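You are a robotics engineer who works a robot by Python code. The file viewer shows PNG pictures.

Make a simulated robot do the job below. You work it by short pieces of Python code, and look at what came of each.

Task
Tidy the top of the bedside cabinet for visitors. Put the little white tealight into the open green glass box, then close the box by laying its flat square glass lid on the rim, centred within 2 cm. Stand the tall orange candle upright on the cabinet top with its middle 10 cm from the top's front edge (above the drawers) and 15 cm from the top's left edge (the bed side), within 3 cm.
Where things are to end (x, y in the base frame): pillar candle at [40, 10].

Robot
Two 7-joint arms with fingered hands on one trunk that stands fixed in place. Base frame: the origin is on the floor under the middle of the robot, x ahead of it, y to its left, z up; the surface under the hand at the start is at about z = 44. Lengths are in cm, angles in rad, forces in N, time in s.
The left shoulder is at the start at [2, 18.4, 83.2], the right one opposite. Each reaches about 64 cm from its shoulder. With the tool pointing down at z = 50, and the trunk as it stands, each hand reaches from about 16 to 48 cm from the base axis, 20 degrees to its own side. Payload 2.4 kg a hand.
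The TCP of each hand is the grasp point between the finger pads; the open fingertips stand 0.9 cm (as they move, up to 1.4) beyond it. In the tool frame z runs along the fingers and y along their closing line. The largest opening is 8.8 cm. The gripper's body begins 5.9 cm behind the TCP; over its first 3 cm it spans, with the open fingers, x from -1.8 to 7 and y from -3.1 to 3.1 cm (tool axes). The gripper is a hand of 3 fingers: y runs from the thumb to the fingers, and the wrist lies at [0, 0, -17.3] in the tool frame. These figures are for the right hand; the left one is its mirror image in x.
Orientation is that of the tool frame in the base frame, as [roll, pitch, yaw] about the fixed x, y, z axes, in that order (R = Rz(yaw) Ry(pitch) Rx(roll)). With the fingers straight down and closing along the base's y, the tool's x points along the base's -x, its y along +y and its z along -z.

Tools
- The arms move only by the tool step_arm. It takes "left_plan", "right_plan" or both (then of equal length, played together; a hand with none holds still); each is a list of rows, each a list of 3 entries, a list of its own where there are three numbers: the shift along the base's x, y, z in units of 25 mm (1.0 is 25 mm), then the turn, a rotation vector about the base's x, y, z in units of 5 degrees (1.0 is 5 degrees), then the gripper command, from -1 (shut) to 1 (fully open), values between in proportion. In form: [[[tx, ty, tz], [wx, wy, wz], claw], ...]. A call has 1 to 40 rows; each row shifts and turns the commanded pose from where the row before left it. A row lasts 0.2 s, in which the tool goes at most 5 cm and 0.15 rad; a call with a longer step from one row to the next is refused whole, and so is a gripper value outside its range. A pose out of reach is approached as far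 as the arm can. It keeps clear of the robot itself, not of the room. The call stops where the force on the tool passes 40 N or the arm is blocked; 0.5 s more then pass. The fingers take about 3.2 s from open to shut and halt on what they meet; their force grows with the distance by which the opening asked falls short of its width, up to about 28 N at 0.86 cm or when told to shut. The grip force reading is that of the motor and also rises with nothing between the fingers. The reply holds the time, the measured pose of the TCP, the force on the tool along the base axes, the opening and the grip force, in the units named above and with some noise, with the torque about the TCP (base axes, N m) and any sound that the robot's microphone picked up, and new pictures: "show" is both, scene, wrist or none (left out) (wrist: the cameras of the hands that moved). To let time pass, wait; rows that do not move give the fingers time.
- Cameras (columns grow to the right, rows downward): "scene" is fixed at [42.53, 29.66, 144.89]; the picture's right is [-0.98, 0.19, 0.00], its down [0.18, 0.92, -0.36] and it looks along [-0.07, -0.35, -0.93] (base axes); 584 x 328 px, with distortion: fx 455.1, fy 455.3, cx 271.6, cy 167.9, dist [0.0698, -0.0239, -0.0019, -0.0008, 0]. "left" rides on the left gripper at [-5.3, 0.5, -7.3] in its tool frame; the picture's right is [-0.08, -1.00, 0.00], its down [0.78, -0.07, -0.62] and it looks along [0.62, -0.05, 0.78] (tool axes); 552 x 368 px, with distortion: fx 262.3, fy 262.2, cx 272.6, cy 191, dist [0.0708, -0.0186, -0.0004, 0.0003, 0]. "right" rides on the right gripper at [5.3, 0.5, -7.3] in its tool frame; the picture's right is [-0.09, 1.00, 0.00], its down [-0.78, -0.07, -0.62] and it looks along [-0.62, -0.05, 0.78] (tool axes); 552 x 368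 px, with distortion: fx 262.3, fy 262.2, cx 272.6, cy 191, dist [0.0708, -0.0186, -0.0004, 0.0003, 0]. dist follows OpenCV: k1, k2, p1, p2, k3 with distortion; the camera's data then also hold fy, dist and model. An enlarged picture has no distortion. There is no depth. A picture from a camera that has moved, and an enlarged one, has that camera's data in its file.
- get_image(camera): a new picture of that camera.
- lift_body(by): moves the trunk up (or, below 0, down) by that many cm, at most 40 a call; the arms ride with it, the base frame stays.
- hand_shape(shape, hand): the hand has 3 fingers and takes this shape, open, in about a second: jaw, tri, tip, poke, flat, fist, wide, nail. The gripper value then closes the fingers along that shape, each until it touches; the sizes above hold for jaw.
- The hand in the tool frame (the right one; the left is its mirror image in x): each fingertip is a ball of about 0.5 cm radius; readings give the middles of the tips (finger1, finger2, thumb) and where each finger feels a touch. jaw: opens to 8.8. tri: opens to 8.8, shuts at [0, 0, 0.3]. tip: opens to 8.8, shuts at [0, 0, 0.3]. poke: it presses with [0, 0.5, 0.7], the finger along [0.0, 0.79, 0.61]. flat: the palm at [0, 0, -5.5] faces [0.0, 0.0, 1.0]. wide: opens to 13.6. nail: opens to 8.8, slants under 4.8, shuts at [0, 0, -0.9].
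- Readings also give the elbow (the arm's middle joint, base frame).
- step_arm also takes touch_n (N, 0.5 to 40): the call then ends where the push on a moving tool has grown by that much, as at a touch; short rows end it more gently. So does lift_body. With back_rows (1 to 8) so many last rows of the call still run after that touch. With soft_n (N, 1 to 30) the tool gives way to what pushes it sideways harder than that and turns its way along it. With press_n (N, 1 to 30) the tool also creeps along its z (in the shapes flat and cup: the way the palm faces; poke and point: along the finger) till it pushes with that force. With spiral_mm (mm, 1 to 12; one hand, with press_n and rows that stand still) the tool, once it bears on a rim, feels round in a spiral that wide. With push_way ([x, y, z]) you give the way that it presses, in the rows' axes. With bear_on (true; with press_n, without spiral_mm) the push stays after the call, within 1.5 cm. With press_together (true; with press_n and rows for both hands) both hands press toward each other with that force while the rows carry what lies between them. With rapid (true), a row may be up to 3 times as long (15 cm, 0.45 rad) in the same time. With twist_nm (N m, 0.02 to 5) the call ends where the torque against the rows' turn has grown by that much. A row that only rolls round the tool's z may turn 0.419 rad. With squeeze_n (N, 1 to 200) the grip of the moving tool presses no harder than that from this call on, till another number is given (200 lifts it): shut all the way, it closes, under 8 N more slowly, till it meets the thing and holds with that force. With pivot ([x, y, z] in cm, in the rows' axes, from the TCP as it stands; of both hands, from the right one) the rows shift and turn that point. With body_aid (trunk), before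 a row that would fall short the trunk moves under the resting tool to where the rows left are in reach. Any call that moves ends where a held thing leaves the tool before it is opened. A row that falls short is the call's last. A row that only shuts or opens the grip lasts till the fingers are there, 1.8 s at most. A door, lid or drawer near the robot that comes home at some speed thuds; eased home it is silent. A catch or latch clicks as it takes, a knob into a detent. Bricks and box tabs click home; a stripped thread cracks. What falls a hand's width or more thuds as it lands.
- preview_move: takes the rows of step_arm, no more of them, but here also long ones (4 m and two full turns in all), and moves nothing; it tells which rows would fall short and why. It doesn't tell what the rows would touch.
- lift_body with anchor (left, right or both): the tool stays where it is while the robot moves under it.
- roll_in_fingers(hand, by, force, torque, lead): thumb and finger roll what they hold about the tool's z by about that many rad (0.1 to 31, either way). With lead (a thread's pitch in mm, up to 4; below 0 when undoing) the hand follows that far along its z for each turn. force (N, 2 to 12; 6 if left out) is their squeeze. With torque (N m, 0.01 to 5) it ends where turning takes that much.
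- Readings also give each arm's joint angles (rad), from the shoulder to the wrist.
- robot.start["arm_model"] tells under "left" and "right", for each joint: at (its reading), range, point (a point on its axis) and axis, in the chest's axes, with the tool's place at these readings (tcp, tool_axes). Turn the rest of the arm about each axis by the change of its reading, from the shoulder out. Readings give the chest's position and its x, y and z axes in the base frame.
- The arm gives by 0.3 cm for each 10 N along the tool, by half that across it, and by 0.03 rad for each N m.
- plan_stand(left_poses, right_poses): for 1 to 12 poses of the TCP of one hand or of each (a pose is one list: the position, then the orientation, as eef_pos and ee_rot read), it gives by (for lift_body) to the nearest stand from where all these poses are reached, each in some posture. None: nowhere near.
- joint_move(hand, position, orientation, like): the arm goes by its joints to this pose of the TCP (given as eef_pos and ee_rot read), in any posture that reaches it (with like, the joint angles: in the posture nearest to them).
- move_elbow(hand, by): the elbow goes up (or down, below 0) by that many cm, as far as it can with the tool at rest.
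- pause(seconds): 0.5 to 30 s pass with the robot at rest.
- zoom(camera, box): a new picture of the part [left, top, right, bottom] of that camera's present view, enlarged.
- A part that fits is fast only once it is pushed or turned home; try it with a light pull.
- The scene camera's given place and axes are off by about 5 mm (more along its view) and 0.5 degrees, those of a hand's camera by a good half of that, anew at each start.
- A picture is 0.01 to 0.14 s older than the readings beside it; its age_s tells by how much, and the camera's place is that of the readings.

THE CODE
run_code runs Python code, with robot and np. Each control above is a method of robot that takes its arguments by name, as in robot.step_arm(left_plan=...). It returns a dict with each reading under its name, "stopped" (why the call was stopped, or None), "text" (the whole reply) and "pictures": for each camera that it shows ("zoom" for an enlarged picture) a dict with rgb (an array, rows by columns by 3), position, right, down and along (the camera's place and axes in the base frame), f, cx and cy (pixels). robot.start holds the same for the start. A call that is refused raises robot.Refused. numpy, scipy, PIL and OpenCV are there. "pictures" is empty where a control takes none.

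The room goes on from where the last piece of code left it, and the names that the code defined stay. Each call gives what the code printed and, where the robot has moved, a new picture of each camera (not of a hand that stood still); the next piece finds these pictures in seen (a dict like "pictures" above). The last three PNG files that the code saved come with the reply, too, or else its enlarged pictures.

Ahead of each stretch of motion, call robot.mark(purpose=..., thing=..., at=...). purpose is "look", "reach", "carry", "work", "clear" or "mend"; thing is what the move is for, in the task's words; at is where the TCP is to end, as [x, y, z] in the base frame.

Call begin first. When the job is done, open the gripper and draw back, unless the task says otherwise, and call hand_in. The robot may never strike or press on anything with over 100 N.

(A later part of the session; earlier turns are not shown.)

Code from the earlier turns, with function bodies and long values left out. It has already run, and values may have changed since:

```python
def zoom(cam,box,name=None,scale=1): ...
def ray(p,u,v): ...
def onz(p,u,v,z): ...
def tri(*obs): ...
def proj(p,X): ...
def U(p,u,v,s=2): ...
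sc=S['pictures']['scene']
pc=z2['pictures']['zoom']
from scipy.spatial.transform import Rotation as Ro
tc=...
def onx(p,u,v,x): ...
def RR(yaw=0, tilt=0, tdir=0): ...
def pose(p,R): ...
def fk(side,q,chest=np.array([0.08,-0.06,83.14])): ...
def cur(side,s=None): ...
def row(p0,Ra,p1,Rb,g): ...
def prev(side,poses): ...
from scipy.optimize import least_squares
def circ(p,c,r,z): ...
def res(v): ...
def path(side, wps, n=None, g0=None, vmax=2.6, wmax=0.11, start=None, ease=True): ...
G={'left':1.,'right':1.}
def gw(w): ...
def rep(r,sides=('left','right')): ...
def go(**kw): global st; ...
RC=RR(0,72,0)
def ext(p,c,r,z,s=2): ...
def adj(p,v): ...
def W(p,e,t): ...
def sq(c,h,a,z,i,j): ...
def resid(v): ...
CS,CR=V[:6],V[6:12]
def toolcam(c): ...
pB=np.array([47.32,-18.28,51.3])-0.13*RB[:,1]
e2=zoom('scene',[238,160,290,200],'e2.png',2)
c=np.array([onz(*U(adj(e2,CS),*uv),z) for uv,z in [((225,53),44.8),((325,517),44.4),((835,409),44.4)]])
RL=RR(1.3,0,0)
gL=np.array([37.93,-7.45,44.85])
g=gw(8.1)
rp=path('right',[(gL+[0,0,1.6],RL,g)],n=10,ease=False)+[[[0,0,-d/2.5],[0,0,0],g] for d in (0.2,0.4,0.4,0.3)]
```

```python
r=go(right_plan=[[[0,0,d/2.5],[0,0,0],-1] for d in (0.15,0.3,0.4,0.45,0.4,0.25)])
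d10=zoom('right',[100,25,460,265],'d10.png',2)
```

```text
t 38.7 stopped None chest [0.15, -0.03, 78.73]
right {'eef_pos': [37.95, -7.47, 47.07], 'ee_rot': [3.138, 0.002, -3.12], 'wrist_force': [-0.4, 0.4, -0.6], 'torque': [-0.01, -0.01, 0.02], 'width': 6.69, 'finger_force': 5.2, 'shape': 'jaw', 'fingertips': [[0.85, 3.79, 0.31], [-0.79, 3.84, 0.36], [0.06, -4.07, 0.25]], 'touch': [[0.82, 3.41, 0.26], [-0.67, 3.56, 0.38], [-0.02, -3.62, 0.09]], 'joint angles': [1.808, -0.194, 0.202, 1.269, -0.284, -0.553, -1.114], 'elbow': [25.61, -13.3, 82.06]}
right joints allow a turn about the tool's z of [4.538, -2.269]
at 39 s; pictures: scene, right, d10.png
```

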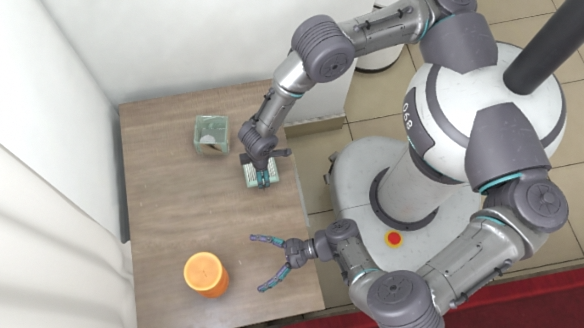

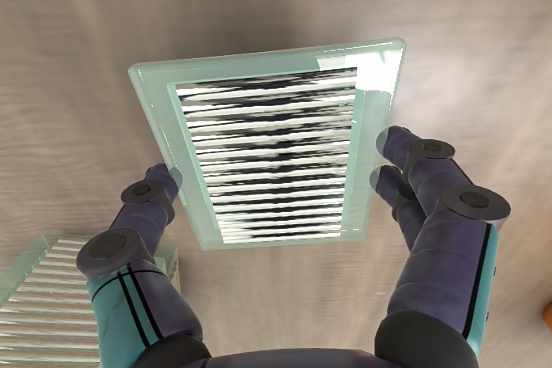

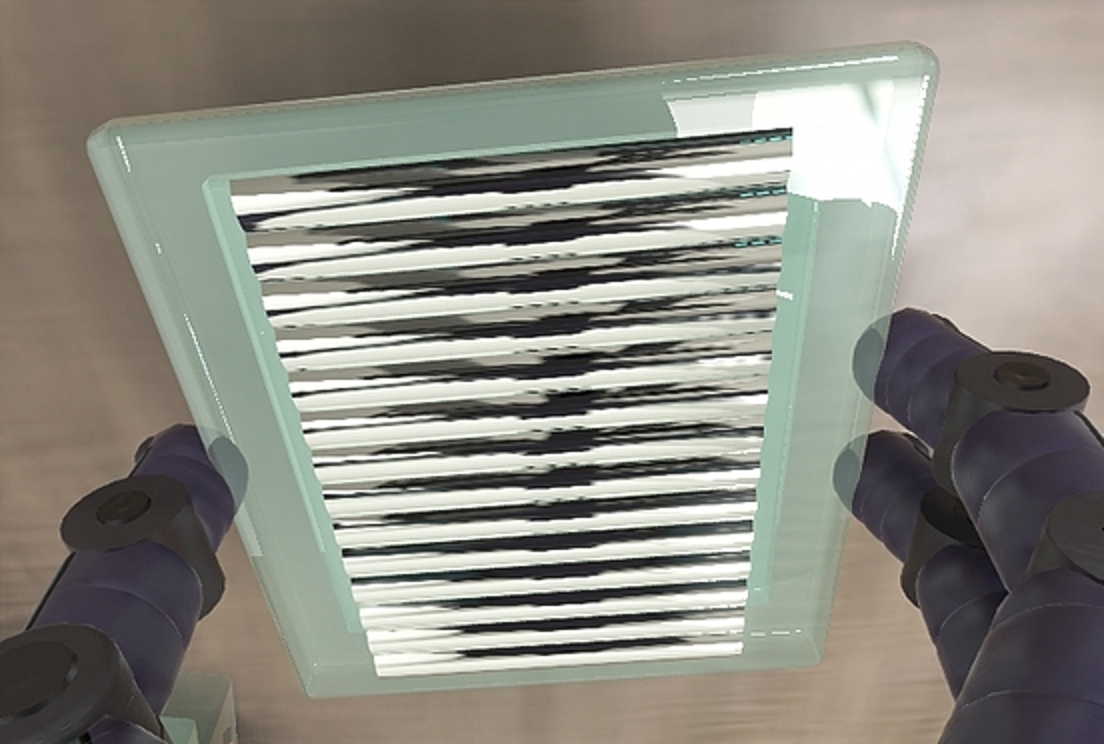

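```python
tcz=adj({**tc,'f':d10['f'],'fy':d10['f'],'cx':d10['cx'],'cy':d10['cy'],'dist':None,'position':[5.35,.5,-7.35]},CR)
rib=np.array([onz(*U(tcz,*uv),-0.05) for uv in [(229,181),(793,127),(742,654),(376,677)]]);print(rib,rib.mean(0))
off=rib.mean(0);off[2]=0
ax=rib[0]+rib[1]-rib[2]-rib[3];print(np.degrees(np.arctan2(ax[1],ax[0])))
RB=RR(-12.9,2,-12.9)
pB=np.array([47.32,-18.28,51.2])-RB@np.array([0.03,-0.12,0])
rp=path('right',[([38.3,-7.9,51.3],RR(0.5,0,0),-1),([42,-12,53.2],RR(-6,1,-6),-1),(pB+[0,0,1.3],RB,-1)],vmax=1.4)
pv=robot.preview_move(right_plan=rp)['text'];print(len(rp),pv)
if pv.startswith('every'): r=go(right_plan=rp)
f1=zoom('right',[100,0,460,265],'f1.png',2)
f2=zoom('scene',[175,108,255,160],'f2.png',2)
```

```text
[[ 3.33 -2.64 -0.05]
 [ 3.34  2.14 -0.05]
 [-3.13  2.19 -0.05]
 [-3.14 -2.68 -0.05]] [ 0.1  -0.25 -0.05]
-0.036564107029890366
18 every row is in reach
right fingertips at the last pose, as now bent (base frame): [[47.4, -14.3, 52.1], [49.0, -14.7, 52.1], [46.5, -22.2, 52.2]]
t 42.9 stopped None chest [0.15, -0.04, 78.73]
right {'eef_pos': [47.3, -18.31, 52.44], 'ee_rot': [-3.136, 0.035, 2.922], 'wrist_force': [0.1, 0.4, -0.8], 'torque': [0.0, 0.03, 0.01], 'width': 6.69, 'finger_force': 5.0, 'shape': 'jaw', 'fingertips': [[0.85, 3.79, 0.31], [-0.79, 3.84, 0.36], [0.06, -4.07, 0.25]], 'touch': [[0.77, 3.45, 0.31], [-0.76, 3.46, 0.4], [0.01, -3.65, 0.04]], 'joint angles': [1.637, 0.044, 0.192, 0.564, -0.237, -1.054, -1.271], 'elbow': [26.01, -18.99, 77.95]}
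right joints allow a turn about the tool's z of [4.538, -1.745]
at 43 s; pictures: scene, right, f1.png, f2.png
```

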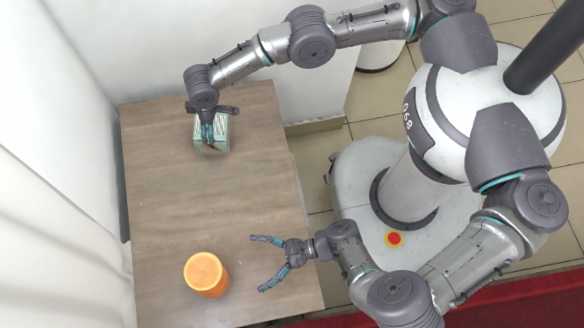

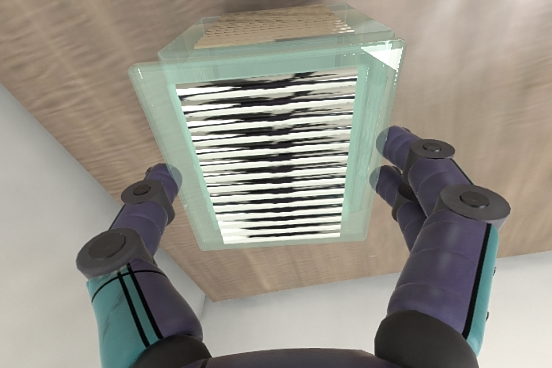

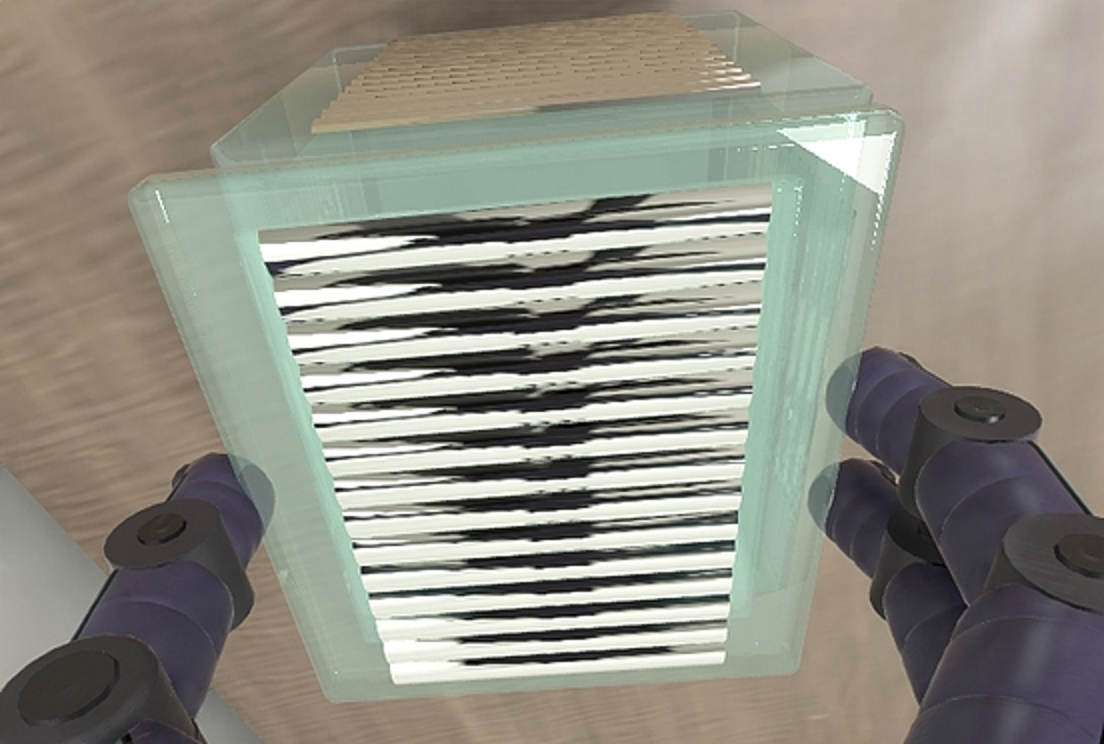

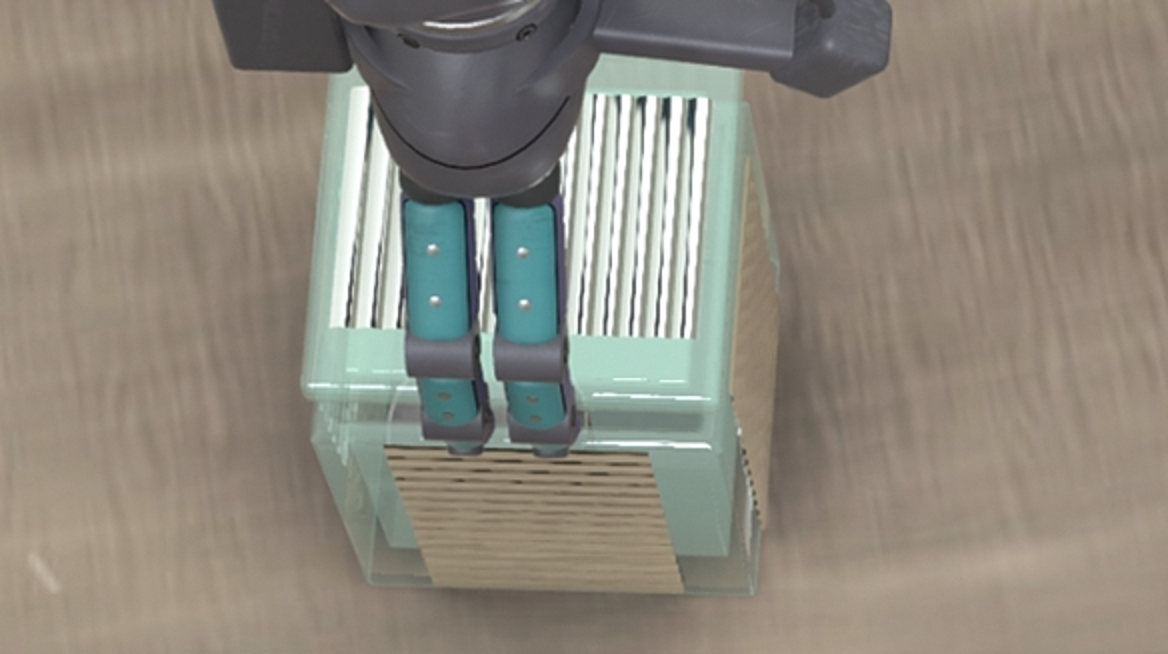

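```python
f1a=adj(f1,CR);f2a=adj(f2,CS)
Rb=Ro.from_euler('z',-12.9,degrees=True).as_matrix();bc=np.array([47.32,-18.28,0])
B=lambda X:(Rb.T@(X-bc)).round(2)
p,R=cur('right');print(R.T@(f1['position']-p))
print('rim',[B(onz(*U(f1a,*uv),50.55)) for uv in [(209,148),(873,88)]],'base',[B(onz(*U(f1a,*uv),44.05)) for uv in [(333,48),(738,10)]])
print('lid',[B(onz(*U(f1a,*uv),z)) for uv,z in [((122,186),52.3),((909,116),52.3),((797,674),52.55),((329,703),52.55)]])
print('scene rim',[B(onz(*U(f2a,*uv),50.55)) for uv in [(311,440),(725,452),(748,102),(709,447)]])
print('scene lid',[B(onz(*U(f2a,*uv),z)) for uv,z in [((301,388),52.5),((719,402),52.3),((744,58),52.3),((709,398),52.3)]])
```

```text
[ 5.29  0.5  -7.35]
rim [array([-3.63, -3.65, 50.55]), array([-3.63,  3.54, 50.55])] base [array([-3.69, -3.57, 44.05]), array([-3.68,  3.47, 44.05])]
lid [array([-3.74, -3.85, 52.3 ]), array([-3.74,  3.23, 52.3 ]), array([ 3.55,  3.25, 52.55]), array([ 3.67, -3.77, 52.55])]
scene rim [array([ 3.72,  3.53, 50.55]), array([-3.79,  3.56, 50.55]), array([-3.75, -3.53, 50.55]), array([-3.49,  3.47, 50.55])]
scene lid [array([ 3.59,  3.39, 52.5 ]), array([-3.83,  3.37, 52.3 ]), array([-3.84, -3.52, 52.3 ]), array([-3.65,  3.3 , 52.3 ])]
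at 43 s; pictures: none, as the robot has not moved
```

```python
cor=Rb@np.array([0.1,0.2,0])
rp=[[((cor*k+[0,0,-d])/2.5).tolist(),[0,0,0],-1] for k,d in [(.5,.2),(.5,.25),(0,.2),(0,.15)]+[(0,.08)]*8]
print(robot.preview_move(right_plan=rp)['text'])
r=go(right_plan=rp,touch_n=1.2)
f3=zoom('right',[100,0,460,265],'f3.png',2)
f4=zoom('scene',[175,108,255,160],'f4.png',2)
```

```text
every row is in reach
right fingertips at the last pose, as now bent (base frame): [[47.6, -14.2, 50.7], [49.1, -14.5, 50.7], [46.6, -22.0, 50.8]]
t 45.7 stopped stopped in row 11 (right hand): the force on the tool changed by as much as was asked; the commanded pose now lies on the row's line, as far along as the tool got chest [0.14, -0.04, 78.73]
right {'eef_pos': [47.53, -18.15, 51.41], 'ee_rot': [-3.136, 0.035, 2.922], 'wrist_force': [0.0, 0.6, 0.7], 'torque': [0.05, -0.02, -0.01], 'width': 6.68, 'finger_force': 4.8, 'shape': 'jaw', 'fingertips': [[0.85, 3.79, 0.31], [-0.79, 3.84, 0.36], [-0.05, -4.22, 0.32]], 'touch': [[0.69, 3.45, 0.4], [-0.79, 3.37, 0.39], [-0.03, -3.89, 0.08]], 'joint angles': [1.534, 0.024, 0.199, 0.393, -0.232, -1.119, -1.286], 'elbow': [25.71, -18.47, 75.58]}
right joints allow a turn about the tool's z of [4.363, -1.745]
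stopped in row 11 (right hand) the force on the tool changed by as much as was asked; the commanded pose now lies on the row's line, as far along as the tool got
at 46 s; pictures: scene, right, f3.png, f4.png
```

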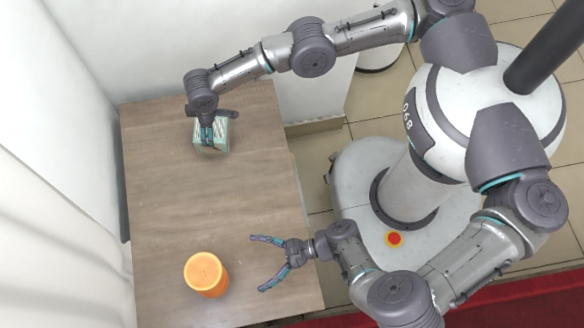

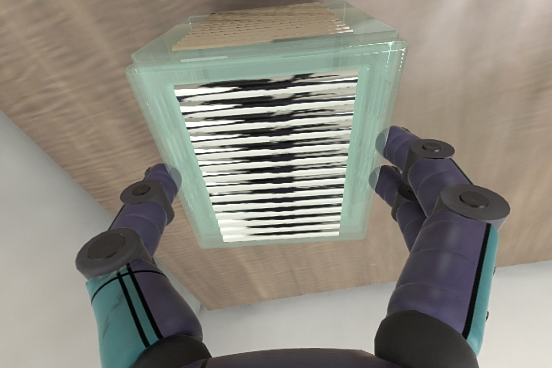

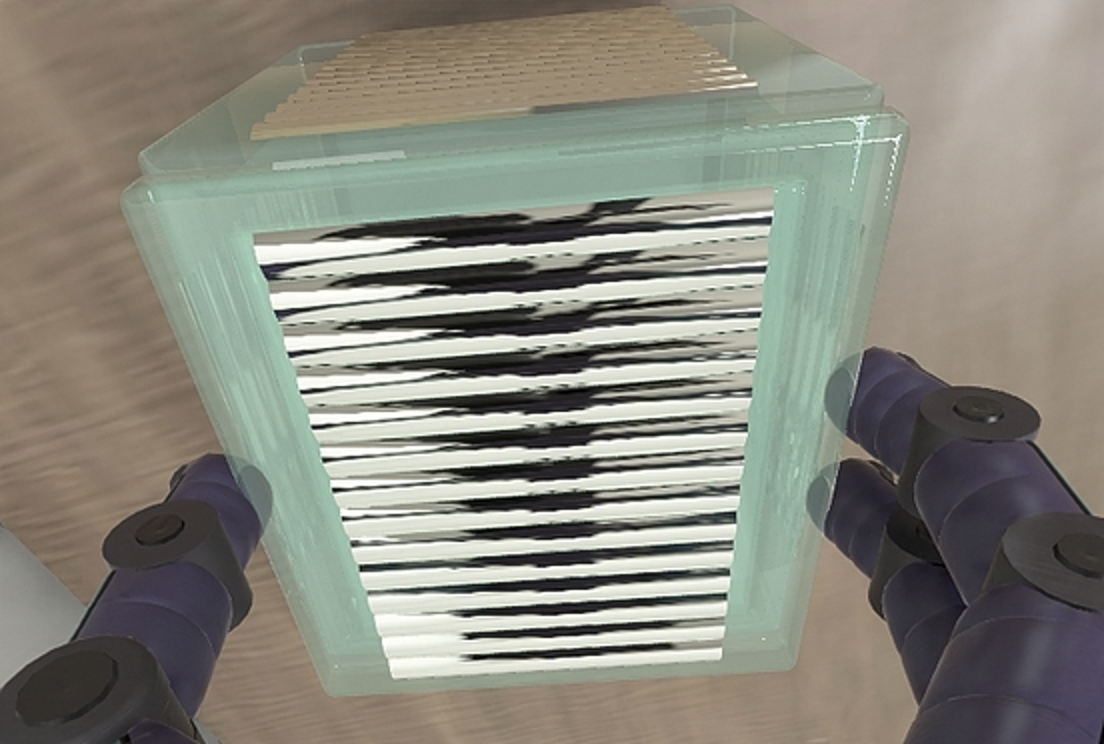

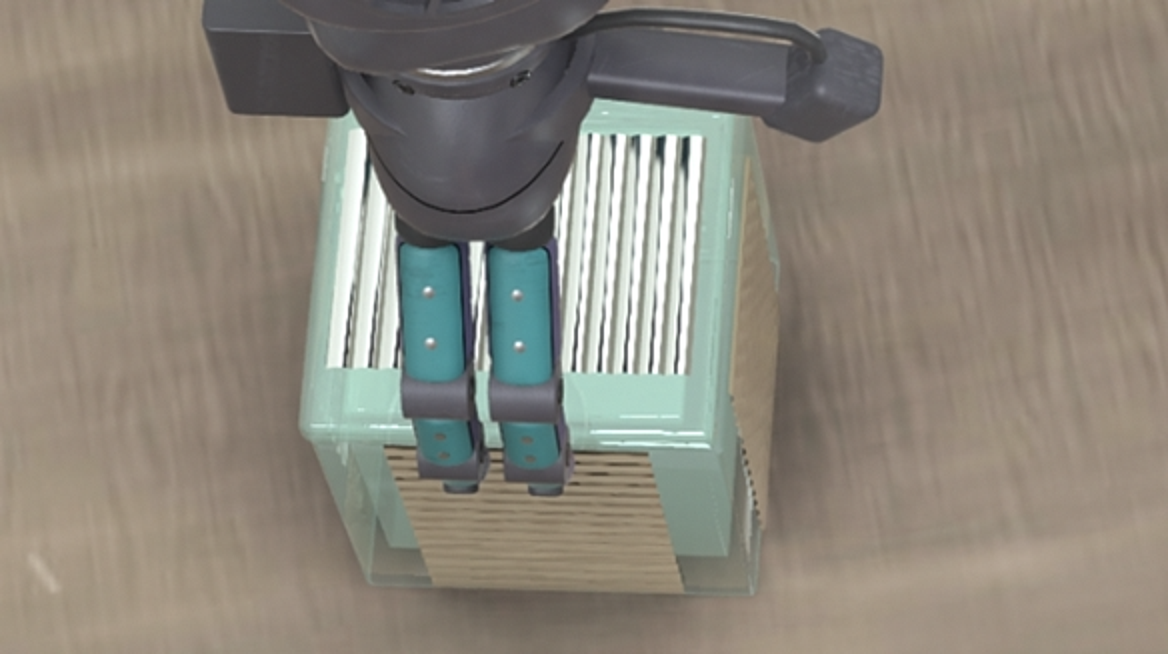

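```python
rest=np.array([40,-19,62.])
robot.mark(purpose='clear',thing='flat square glass lid',at=rest.tolist())
p,R=cur('right');g=gw(8.3)
rp=[[[0,0,0],[0,0,0],g],[[0,0,0],[0,0,0],g]]+path('right',[(p+[-0.1,0,3],R,g),(rest,R,1)],g0=g)
print(robot.preview_move(right_plan=rp)['text'])
r=go(right_plan=rp)
f5=zoom('scene',[175,108,255,160],'f5.png',2)
u,v=proj(adj(robot.get_image(camera='right')['pictures']['right'],CR),[47.3,-18.3,49])
f6=zoom('right',[int(u-95),int(max(0,v-70)),int(u+95),int(v+70)],'f6.png',2)
c1=zoom('left',[190,0,390,220],'c1.png',2)
pca=adj(pc,CS)
def res(v):
    T=circ(pca,v[:2],v[2],v[3]);Bq=circ(pca,v[:2],v[2],44.3)
    return [T[:,0].min()-184,T[:,0].max()-341,T[:,1].min()-89,T[:,1].max()-249,Bq[:,0].max()-370,Bq[:,1].max()-278]
o=least_squares(res,[53,15,3.6,57]);print(o.x,o.fun)
```

```text
every row is in reach
right fingertips at the last pose, as now bent (base frame): [[40.1, -15.0, 61.6], [41.6, -15.4, 61.6], [39.1, -23.0, 61.7]]
t 49.1 stopped None chest [0.14, -0.04, 78.73]
right {'eef_pos': [39.84, -18.9, 61.85], 'ee_rot': [-3.138, 0.034, 2.922], 'wrist_force': [-0.4, -0.6, 0.6], 'torque': [0.01, -0.02, 0.0], 'width': 8.65, 'finger_force': 0.1, 'shape': 'jaw', 'fingertips': [[0.79, 4.93, 0.3], [-0.76, 4.87, 0.24], [0.01, -5.06, 0.18]], 'joint angles': [2.286, 0.122, 0.131, 1.496, -0.272, -0.784, -1.166], 'elbow': [21.44, -21.13, 92.62]}
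right joints allow a turn about the tool's z of [4.887, -2.269]
[52.66 14.63  3.6  58.61] [ 0.    0.49 -0.   -0.45 -0.57  0.53]
at 49 s; pictures: scene, right, f5.png, f6.png, c1.png
```

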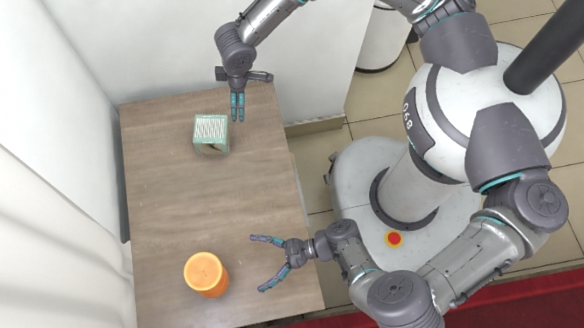

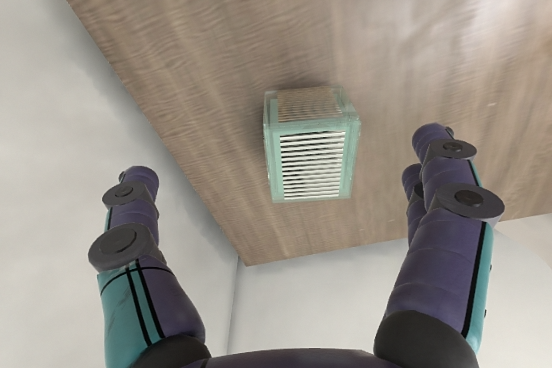

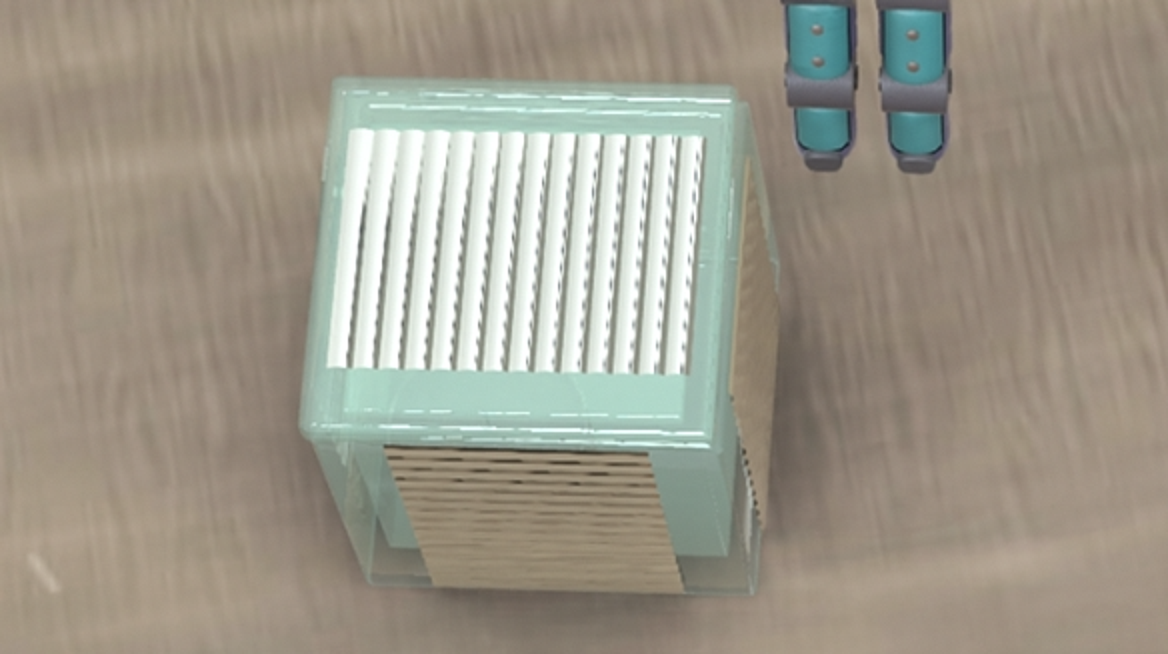

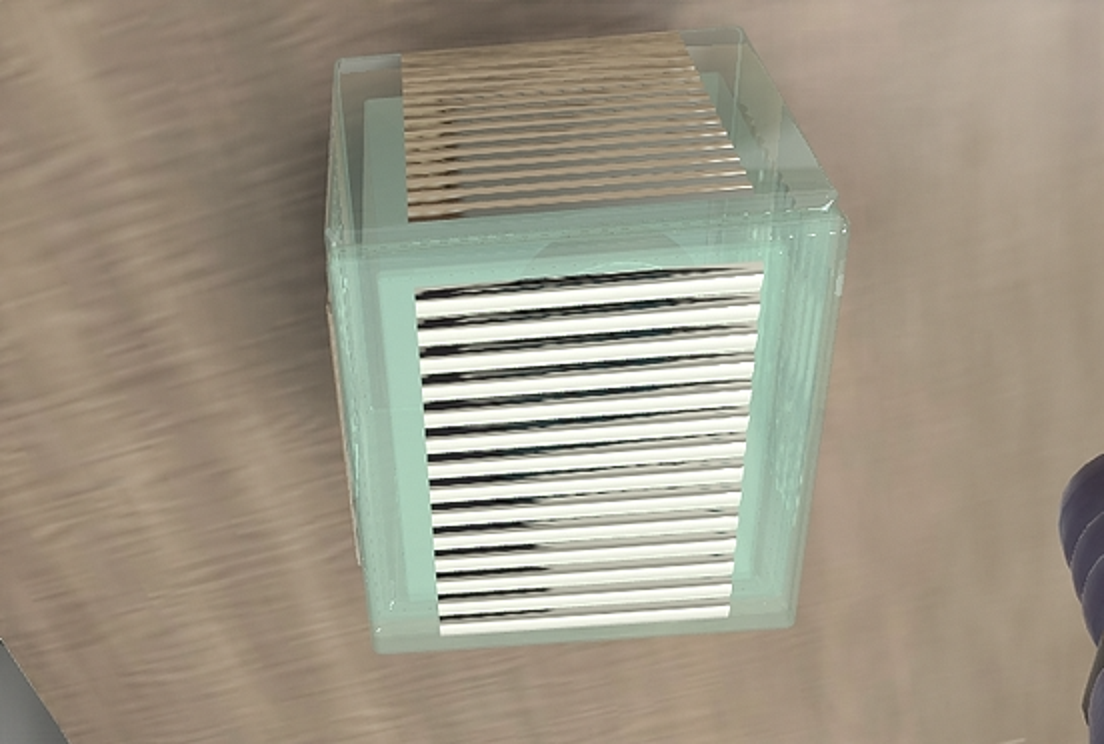

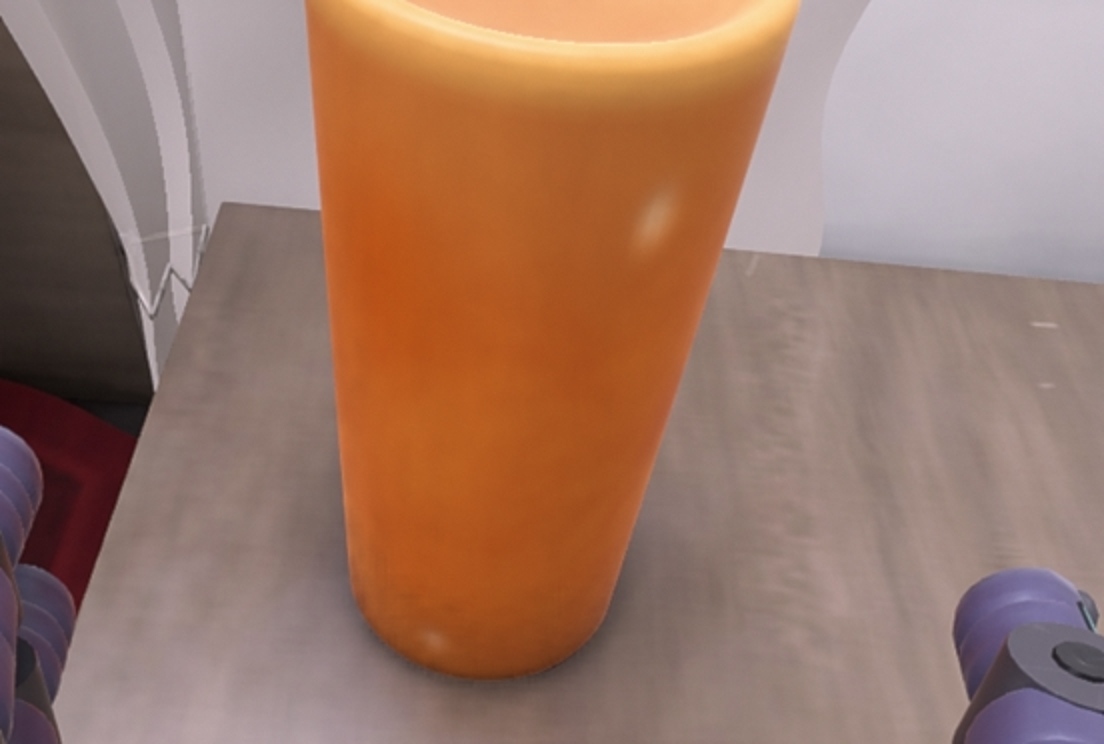

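```python
az=[]
for uv in [(316,150),(345,540),(748,150),(628,540)]:
    o_,d_=ray(*U(c1,*uv));az.append(np.arctan2(d_[1],d_[0]))
am=np.mean(az);hw=(az[0]+az[1]-az[2]-az[3])/4;D=3.6/np.sin(hw)
cl=o_[:2]+D*np.array([np.cos(am),np.sin(am)]);print(np.degrees(az),cl)
cc=np.array([52.66,np.clip((14.63*2+cl[1])/3,14.5,14.8),54.0])
gC=cc+0.6*RC[:,2]
robot.mark(purpose='reach',thing='tall orange candle',at=gC.tolist())
lp=path('left',[(gC-RC[:,2]*5,RC,1),(gC,RC,1)],n=12)
pv=robot.preview_move(left_plan=lp)['text'];print(pv)
print(prev('left',[(gC,RC),(gC+[-12.66,-4.63,0],RC)])['text'])
if pv.startswith('every') and abs(cl[1]-14.63)<0.7: r=go(left_plan=lp)
c2=zoom('scene',[165,230,265,305],'c2.png',2)
```

```text
[  9.83   9.9  -16.47 -16.81] [52.5 14.4]
every row is in reach
left fingertips at the last pose, as now bent (base frame): [[53.7, 19.5, 54.5], [53.2, 19.5, 53.0], [53.4, 9.6, 53.7]]
every row is in reach
left fingertips at the last pose, as now bent (base frame): [[41.0, 14.8, 54.5], [40.5, 14.8, 53.0], [40.8, 4.9, 53.7]]
t 51.8 stopped None chest [0.15, -0.04, 78.73]
left {'eef_pos': [53.16, 14.51, 53.8], 'ee_rot': [-3.124, 1.252, -3.126], 'wrist_force': [0.0, -0.2, 0.6], 'torque': [-0.01, -0.02, -0.01], 'width': 8.78, 'finger_force': 0.0, 'shape': 'jaw', 'fingertips': [[-0.81, 4.87, 0.26], [0.74, 4.89, 0.35], [-0.03, -4.99, 0.25]], 'joint angles': [1.518, 0.309, 0.689, 1.278, -0.082, 0.878, 0.885], 'elbow': [25.4, 24.12, 75.55]}
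left joints allow a turn about the tool's z of [4.887, -3.665]
at 52 s; pictures: scene, left, c2.png
```

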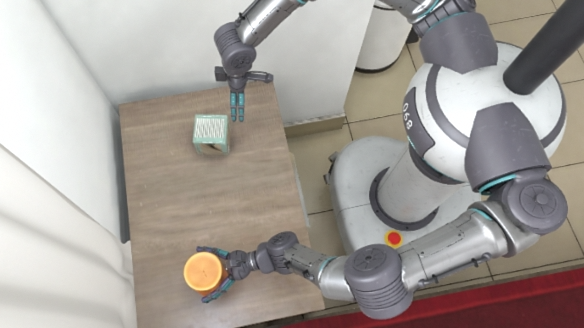

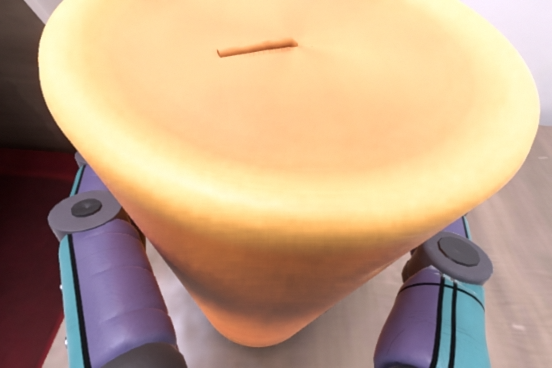

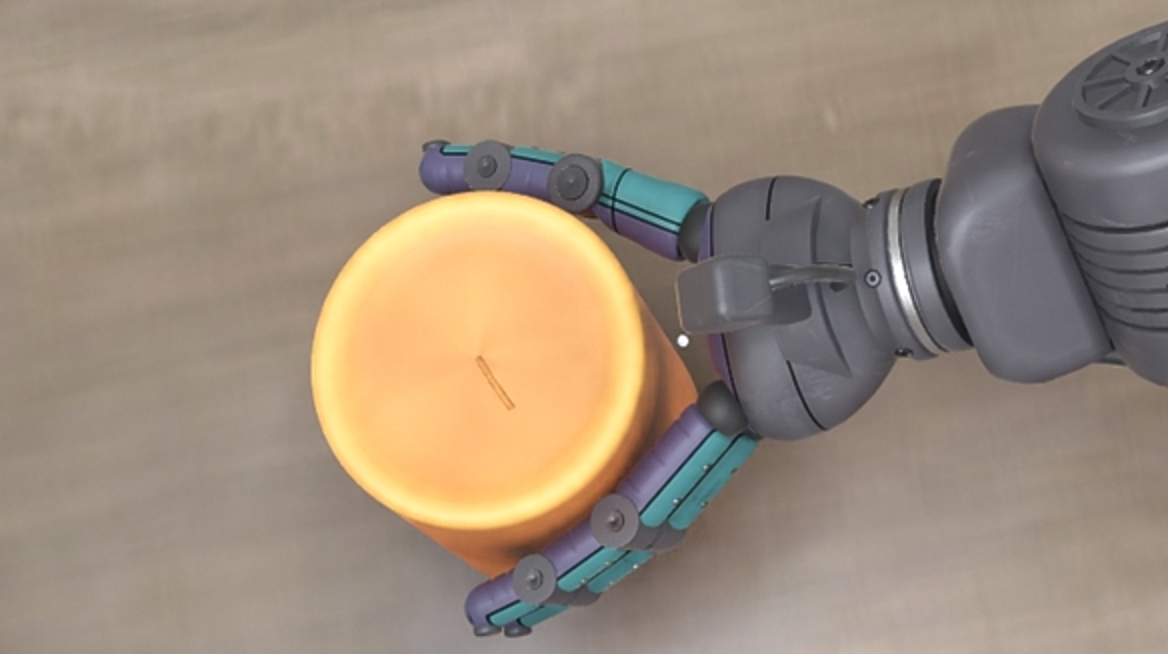

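```python
r=go(left_plan=[[[0,0,0],[0,0,0],-1]]*4,squeeze_n=18)
c3=zoom('scene',[165,230,265,305],'c3.png',2)
```

```text
t 54.2 stopped None chest [0.15, -0.04, 78.73]
left {'eef_pos': [53.18, 14.53, 53.8], 'ee_rot': [-3.127, 1.255, -3.129], 'wrist_force': [0.5, 0.1, -0.1], 'mean force': [0.34, 0.22, -0.06], 'torque': [0.02, 0.02, 0.04], 'width': 6.67, 'finger_force': 18.1, 'shape': 'jaw', 'fingertips': [[-0.86, 3.92, 0.38], [0.8, 4.0, 0.35], [-0.03, -3.69, 0.26]], 'touch': [[-0.66, 3.76, 0.15], [0.8, 3.7, 0.41], [0.01, -3.31, 0.02]], 'joint angles': [1.518, 0.309, 0.689, 1.278, -0.08, 0.878, 0.883], 'elbow': [25.4, 24.12, 75.55]}
left joints allow a turn about the tool's z of [4.887, -3.665]
at 54 s; pictures: scene, left, c3.png
```

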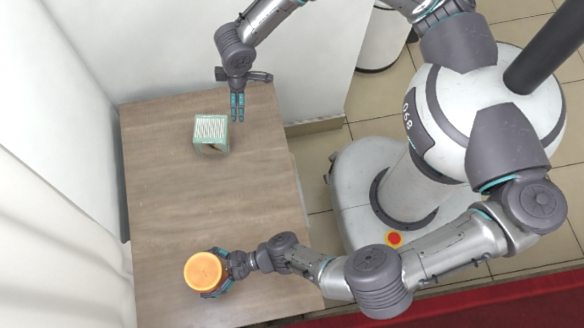

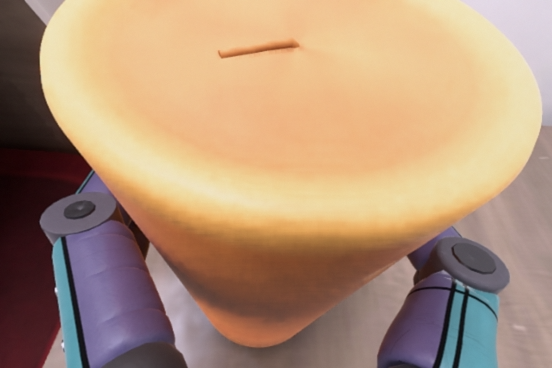

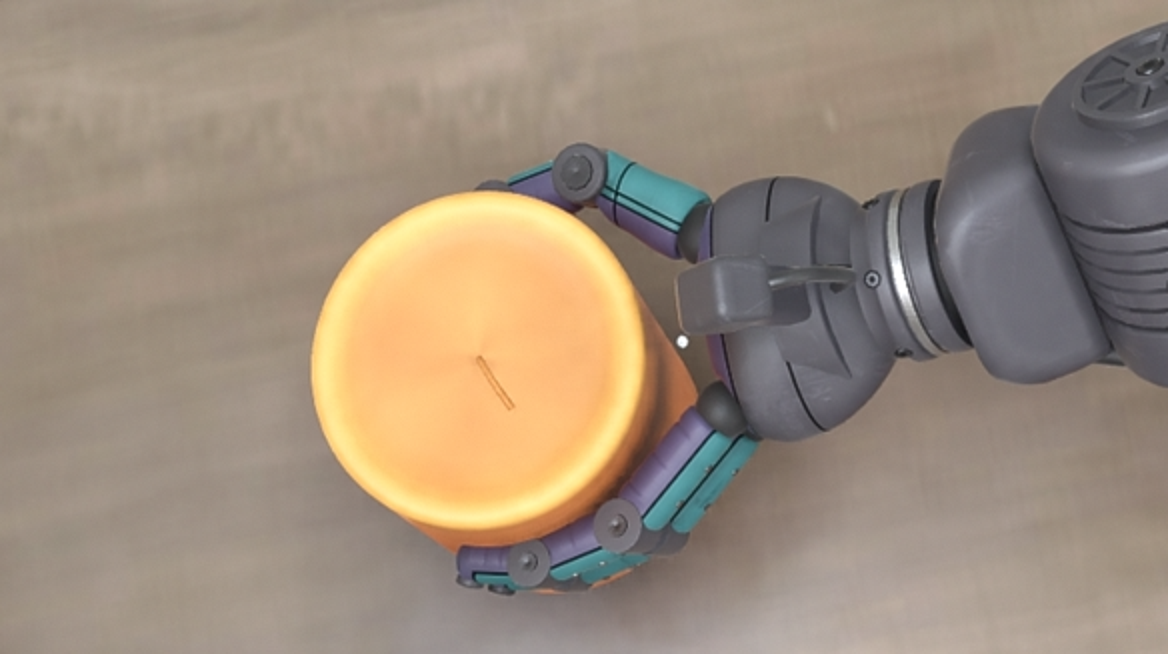

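```python
pG=np.array([53.17,14.52,53.8]);pP=pG+[40-52.66,10-14.63,0]
robot.mark(purpose='carry',thing='tall orange candle',at=pP.tolist())
r=go(left_plan=[[[0,0,d/2.5],[0,0,0],-1] for d in (0.15,0.3,0.4,0.4,0.25)])
c3=zoom('scene',[165,230,265,305],'c3.png',2)
```

```text
t 55.7 stopped None chest [0.17, -0.03, 78.73]
left {'eef_pos': [53.19, 14.62, 55.26], 'ee_rot': [-3.131, 1.254, -3.132], 'wrist_force': [-0.4, 0.2, -5.0], 'torque': [0.0, 0.0, -0.01], 'width': 6.67, 'finger_force': 18.2, 'shape': 'jaw', 'fingertips': [[-0.86, 3.92, 0.38], [0.8, 4.0, 0.35], [-0.03, -3.69, 0.26]], 'touch': [[-0.66, 3.65, 0.1], [0.79, 3.75, 0.47], [0.03, -3.29, 0.0]], 'joint angles': [1.576, 0.332, 0.686, 1.34, -0.052, 0.887, 0.857], 'elbow': [25.15, 24.56, 76.87]}
left joints allow a turn about the tool's z of [4.887, -3.665]
at 56 s; pictures: scene, left, c3.png
```

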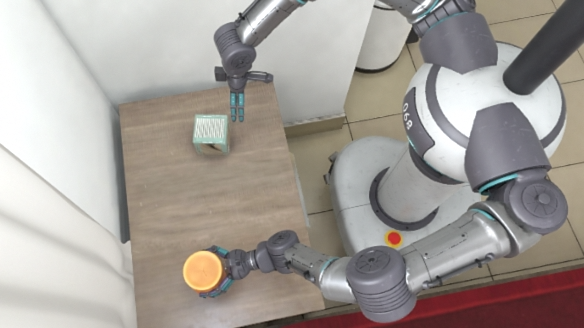

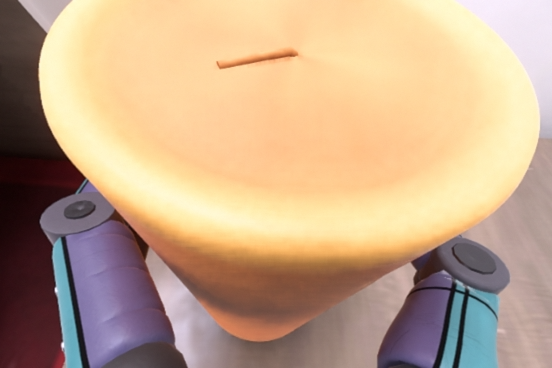

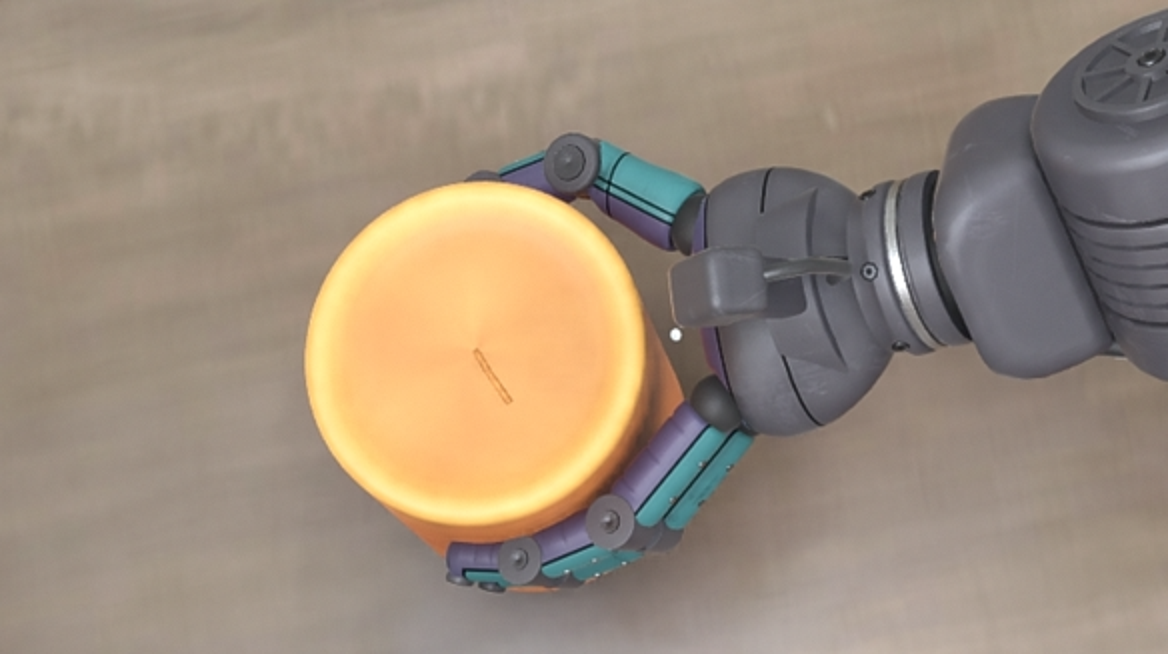

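```python
p,R=cur('left')
lp=path('left',[((p+pP)/2*[1,1,0]+[0,0,55.7],R,-1),(pP+[0,0,0.9],R,-1)],vmax=1.4)
pv=robot.preview_move(left_plan=lp)['text'];print(len(lp),pv)
if pv.startswith('every'):
    r=go(left_plan=lp)
    if r['stopped'] is None:
        r=go(left_plan=[[[0,0,-d/2.5],[0,0,0],-1] for d in [0.25,0.2,0.15]+[0.1]*8],touch_n=4.5)
u,v=proj(sc,[40,10,52])
c4=zoom('scene',[int(u-50),int(v-40),int(u+50),int(v+40)],'c4.png',2)
```

```text
14 every row is in reach
left fingertips at the last pose, as now bent (base frame): [[41.1, 13.7, 55.4], [40.6, 13.8, 53.9], [40.8, 6.2, 54.7]]
t 59.0 stopped None chest [0.17, -0.03, 78.73]
left {'eef_pos': [40.39, 9.84, 54.6], 'ee_rot': [3.133, 1.256, 3.133], 'wrist_force': [0.0, -0.3, -5.0], 'torque': [0.02, 0.01, 0.0], 'width': 6.66, 'finger_force': 17.5, 'shape': 'jaw', 'fingertips': [[-0.86, 3.92, 0.38], [0.8, 4.0, 0.35], [-0.03, -3.69, 0.26]], 'touch': [[-0.63, 3.72, 0.11], [0.85, 3.73, 0.38], [0.01, -3.25, -0.08]], 'joint angles': [1.571, 0.321, 0.679, 1.953, -0.04, 1.508, 0.831], 'elbow': [24.91, 24.44, 76.68]}
left joints allow a turn about the tool's z of [4.538, -3.665]
t 61.0 stopped stopped in row 8 (left hand): the force on the tool changed by as much as was asked; the commanded pose now lies on the row's line, as far along as the tool got chest [0.16, -0.04, 78.73]
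left {'eef_pos': [40.5, 9.73, 53.95], 'ee_rot': [3.135, 1.257, 3.135], 'wrist_force': [0.8, -0.4, -2.6], 'torque': [-0.02, 0.0, 0.04], 'width': 6.66, 'finger_force': 17.9, 'shape': 'jaw', 'fingertips': [[-0.86, 3.92, 0.38], [0.8, 4.0, 0.35], [-0.03, -3.69, 0.26]], 'touch': [[-0.64, 3.67, 0.1], [0.77, 3.71, 0.45], [-0.04, -3.31, 0.08]], 'joint angles': [1.548, 0.312, 0.674, 1.925, -0.051, 1.504, 0.841], 'elbow': [24.97, 24.13, 76.1]}
left joints allow a turn about the tool's z of [4.538, -3.665]
stopped in row 8 (left hand) the force on the tool changed by as much as was asked; the commanded pose now lies on the row's line, as far along as the tool got
at 61 s; pictures: scene, left, c4.png
```

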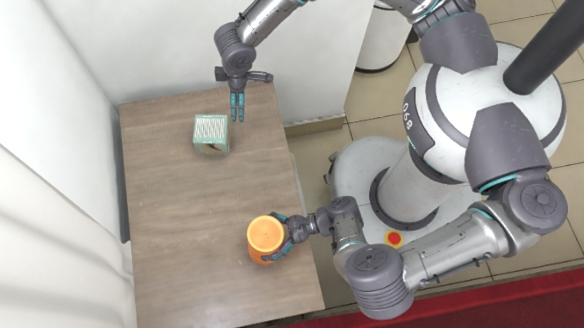

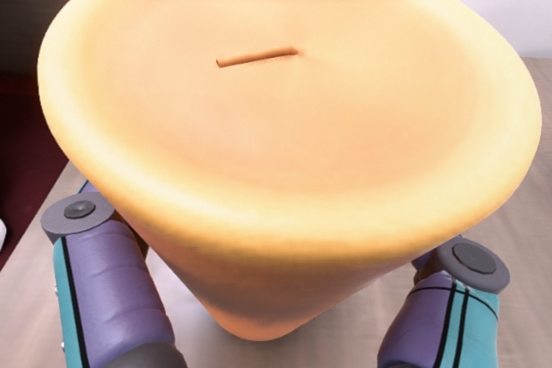

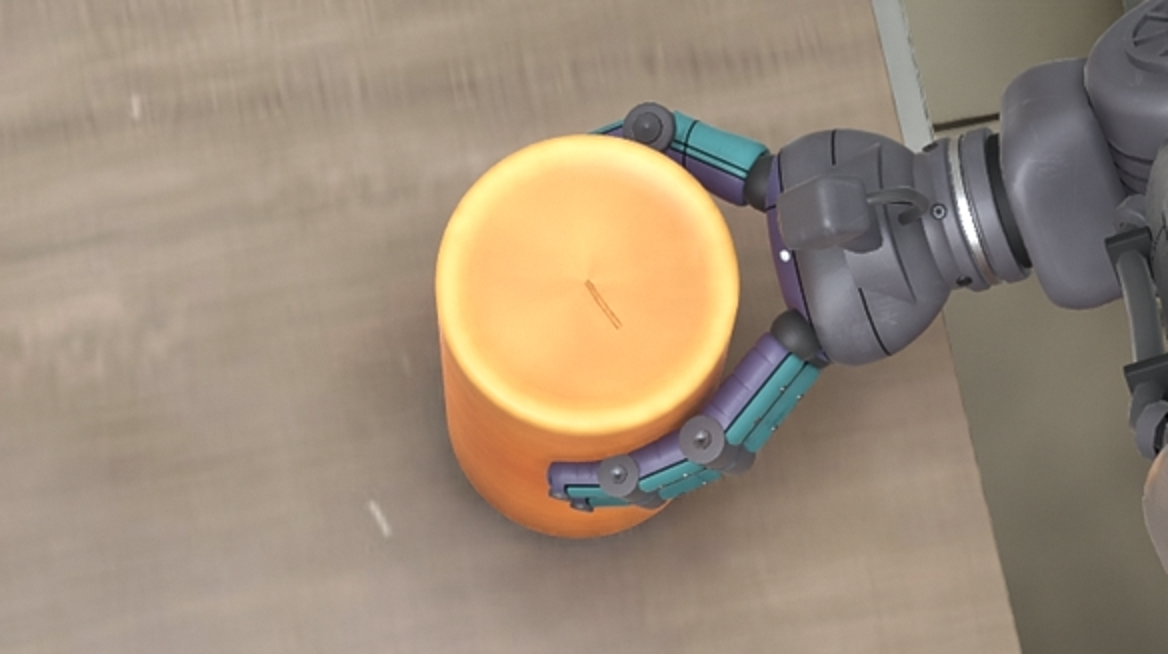

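```python
p,R=cur('left');endL=np.array([35.5,9.9,66.5])
robot.mark(purpose='clear',thing='tall orange candle',at=endL.tolist())
p1=p+[0,0,-0.1]
lp=[[[0,0,-0.04],[0,0,0],-1],[[0,0,0],[0,0,0],1],[[0,0,0],[0,0,0],1]]+path('left',[(p1+[-2,0.1,1.3],R,1),(p1+[-4,0.15,6],RR(0,64,0),1),(endL,RR(0,48,0),1)],g0=1,start=(p1,R),vmax=1.8)
pv=robot.preview_move(left_plan=lp)['text'];print(len(lp),pv)
if pv.startswith('every'): r=go(left_plan=lp)
c5=zoom('scene',[int(u-50),int(v-40),int(u+50),int(v+40)],'c5.png',2)
c6=zoom('scene',[175,108,255,160],'c6.png',2)
```

```text
14 every row is in reach
left fingertips at the last pose, as now bent (base frame): [[36.3, 13.9, 66.9], [35.2, 14.0, 65.7], [35.7, 6.4, 66.4]]
t 65.1 stopped None chest [0.14, -0.04, 78.73]
left {'eef_pos': [35.58, 9.97, 66.61], 'ee_rot': [3.14, 0.837, -3.141], 'wrist_force': [0.2, 0.1, 1.0], 'torque': [-0.02, 0.0, -0.01], 'width': 8.8, 'finger_force': 0.0, 'shape': 'jaw', 'fingertips': [[-0.77, 4.88, 0.36], [0.88, 4.95, 0.43], [-0.08, -4.95, 0.3]], 'joint angles': [2.126, 0.565, 0.962, 2.365, 0.831, 1.264, 0.426], 'elbow': [20.89, 29.29, 88.89]}
left joints allow a turn about the tool's z of [4.887, -3.665]
at 65 s; pictures: scene, left, c5.png, c6.png
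```

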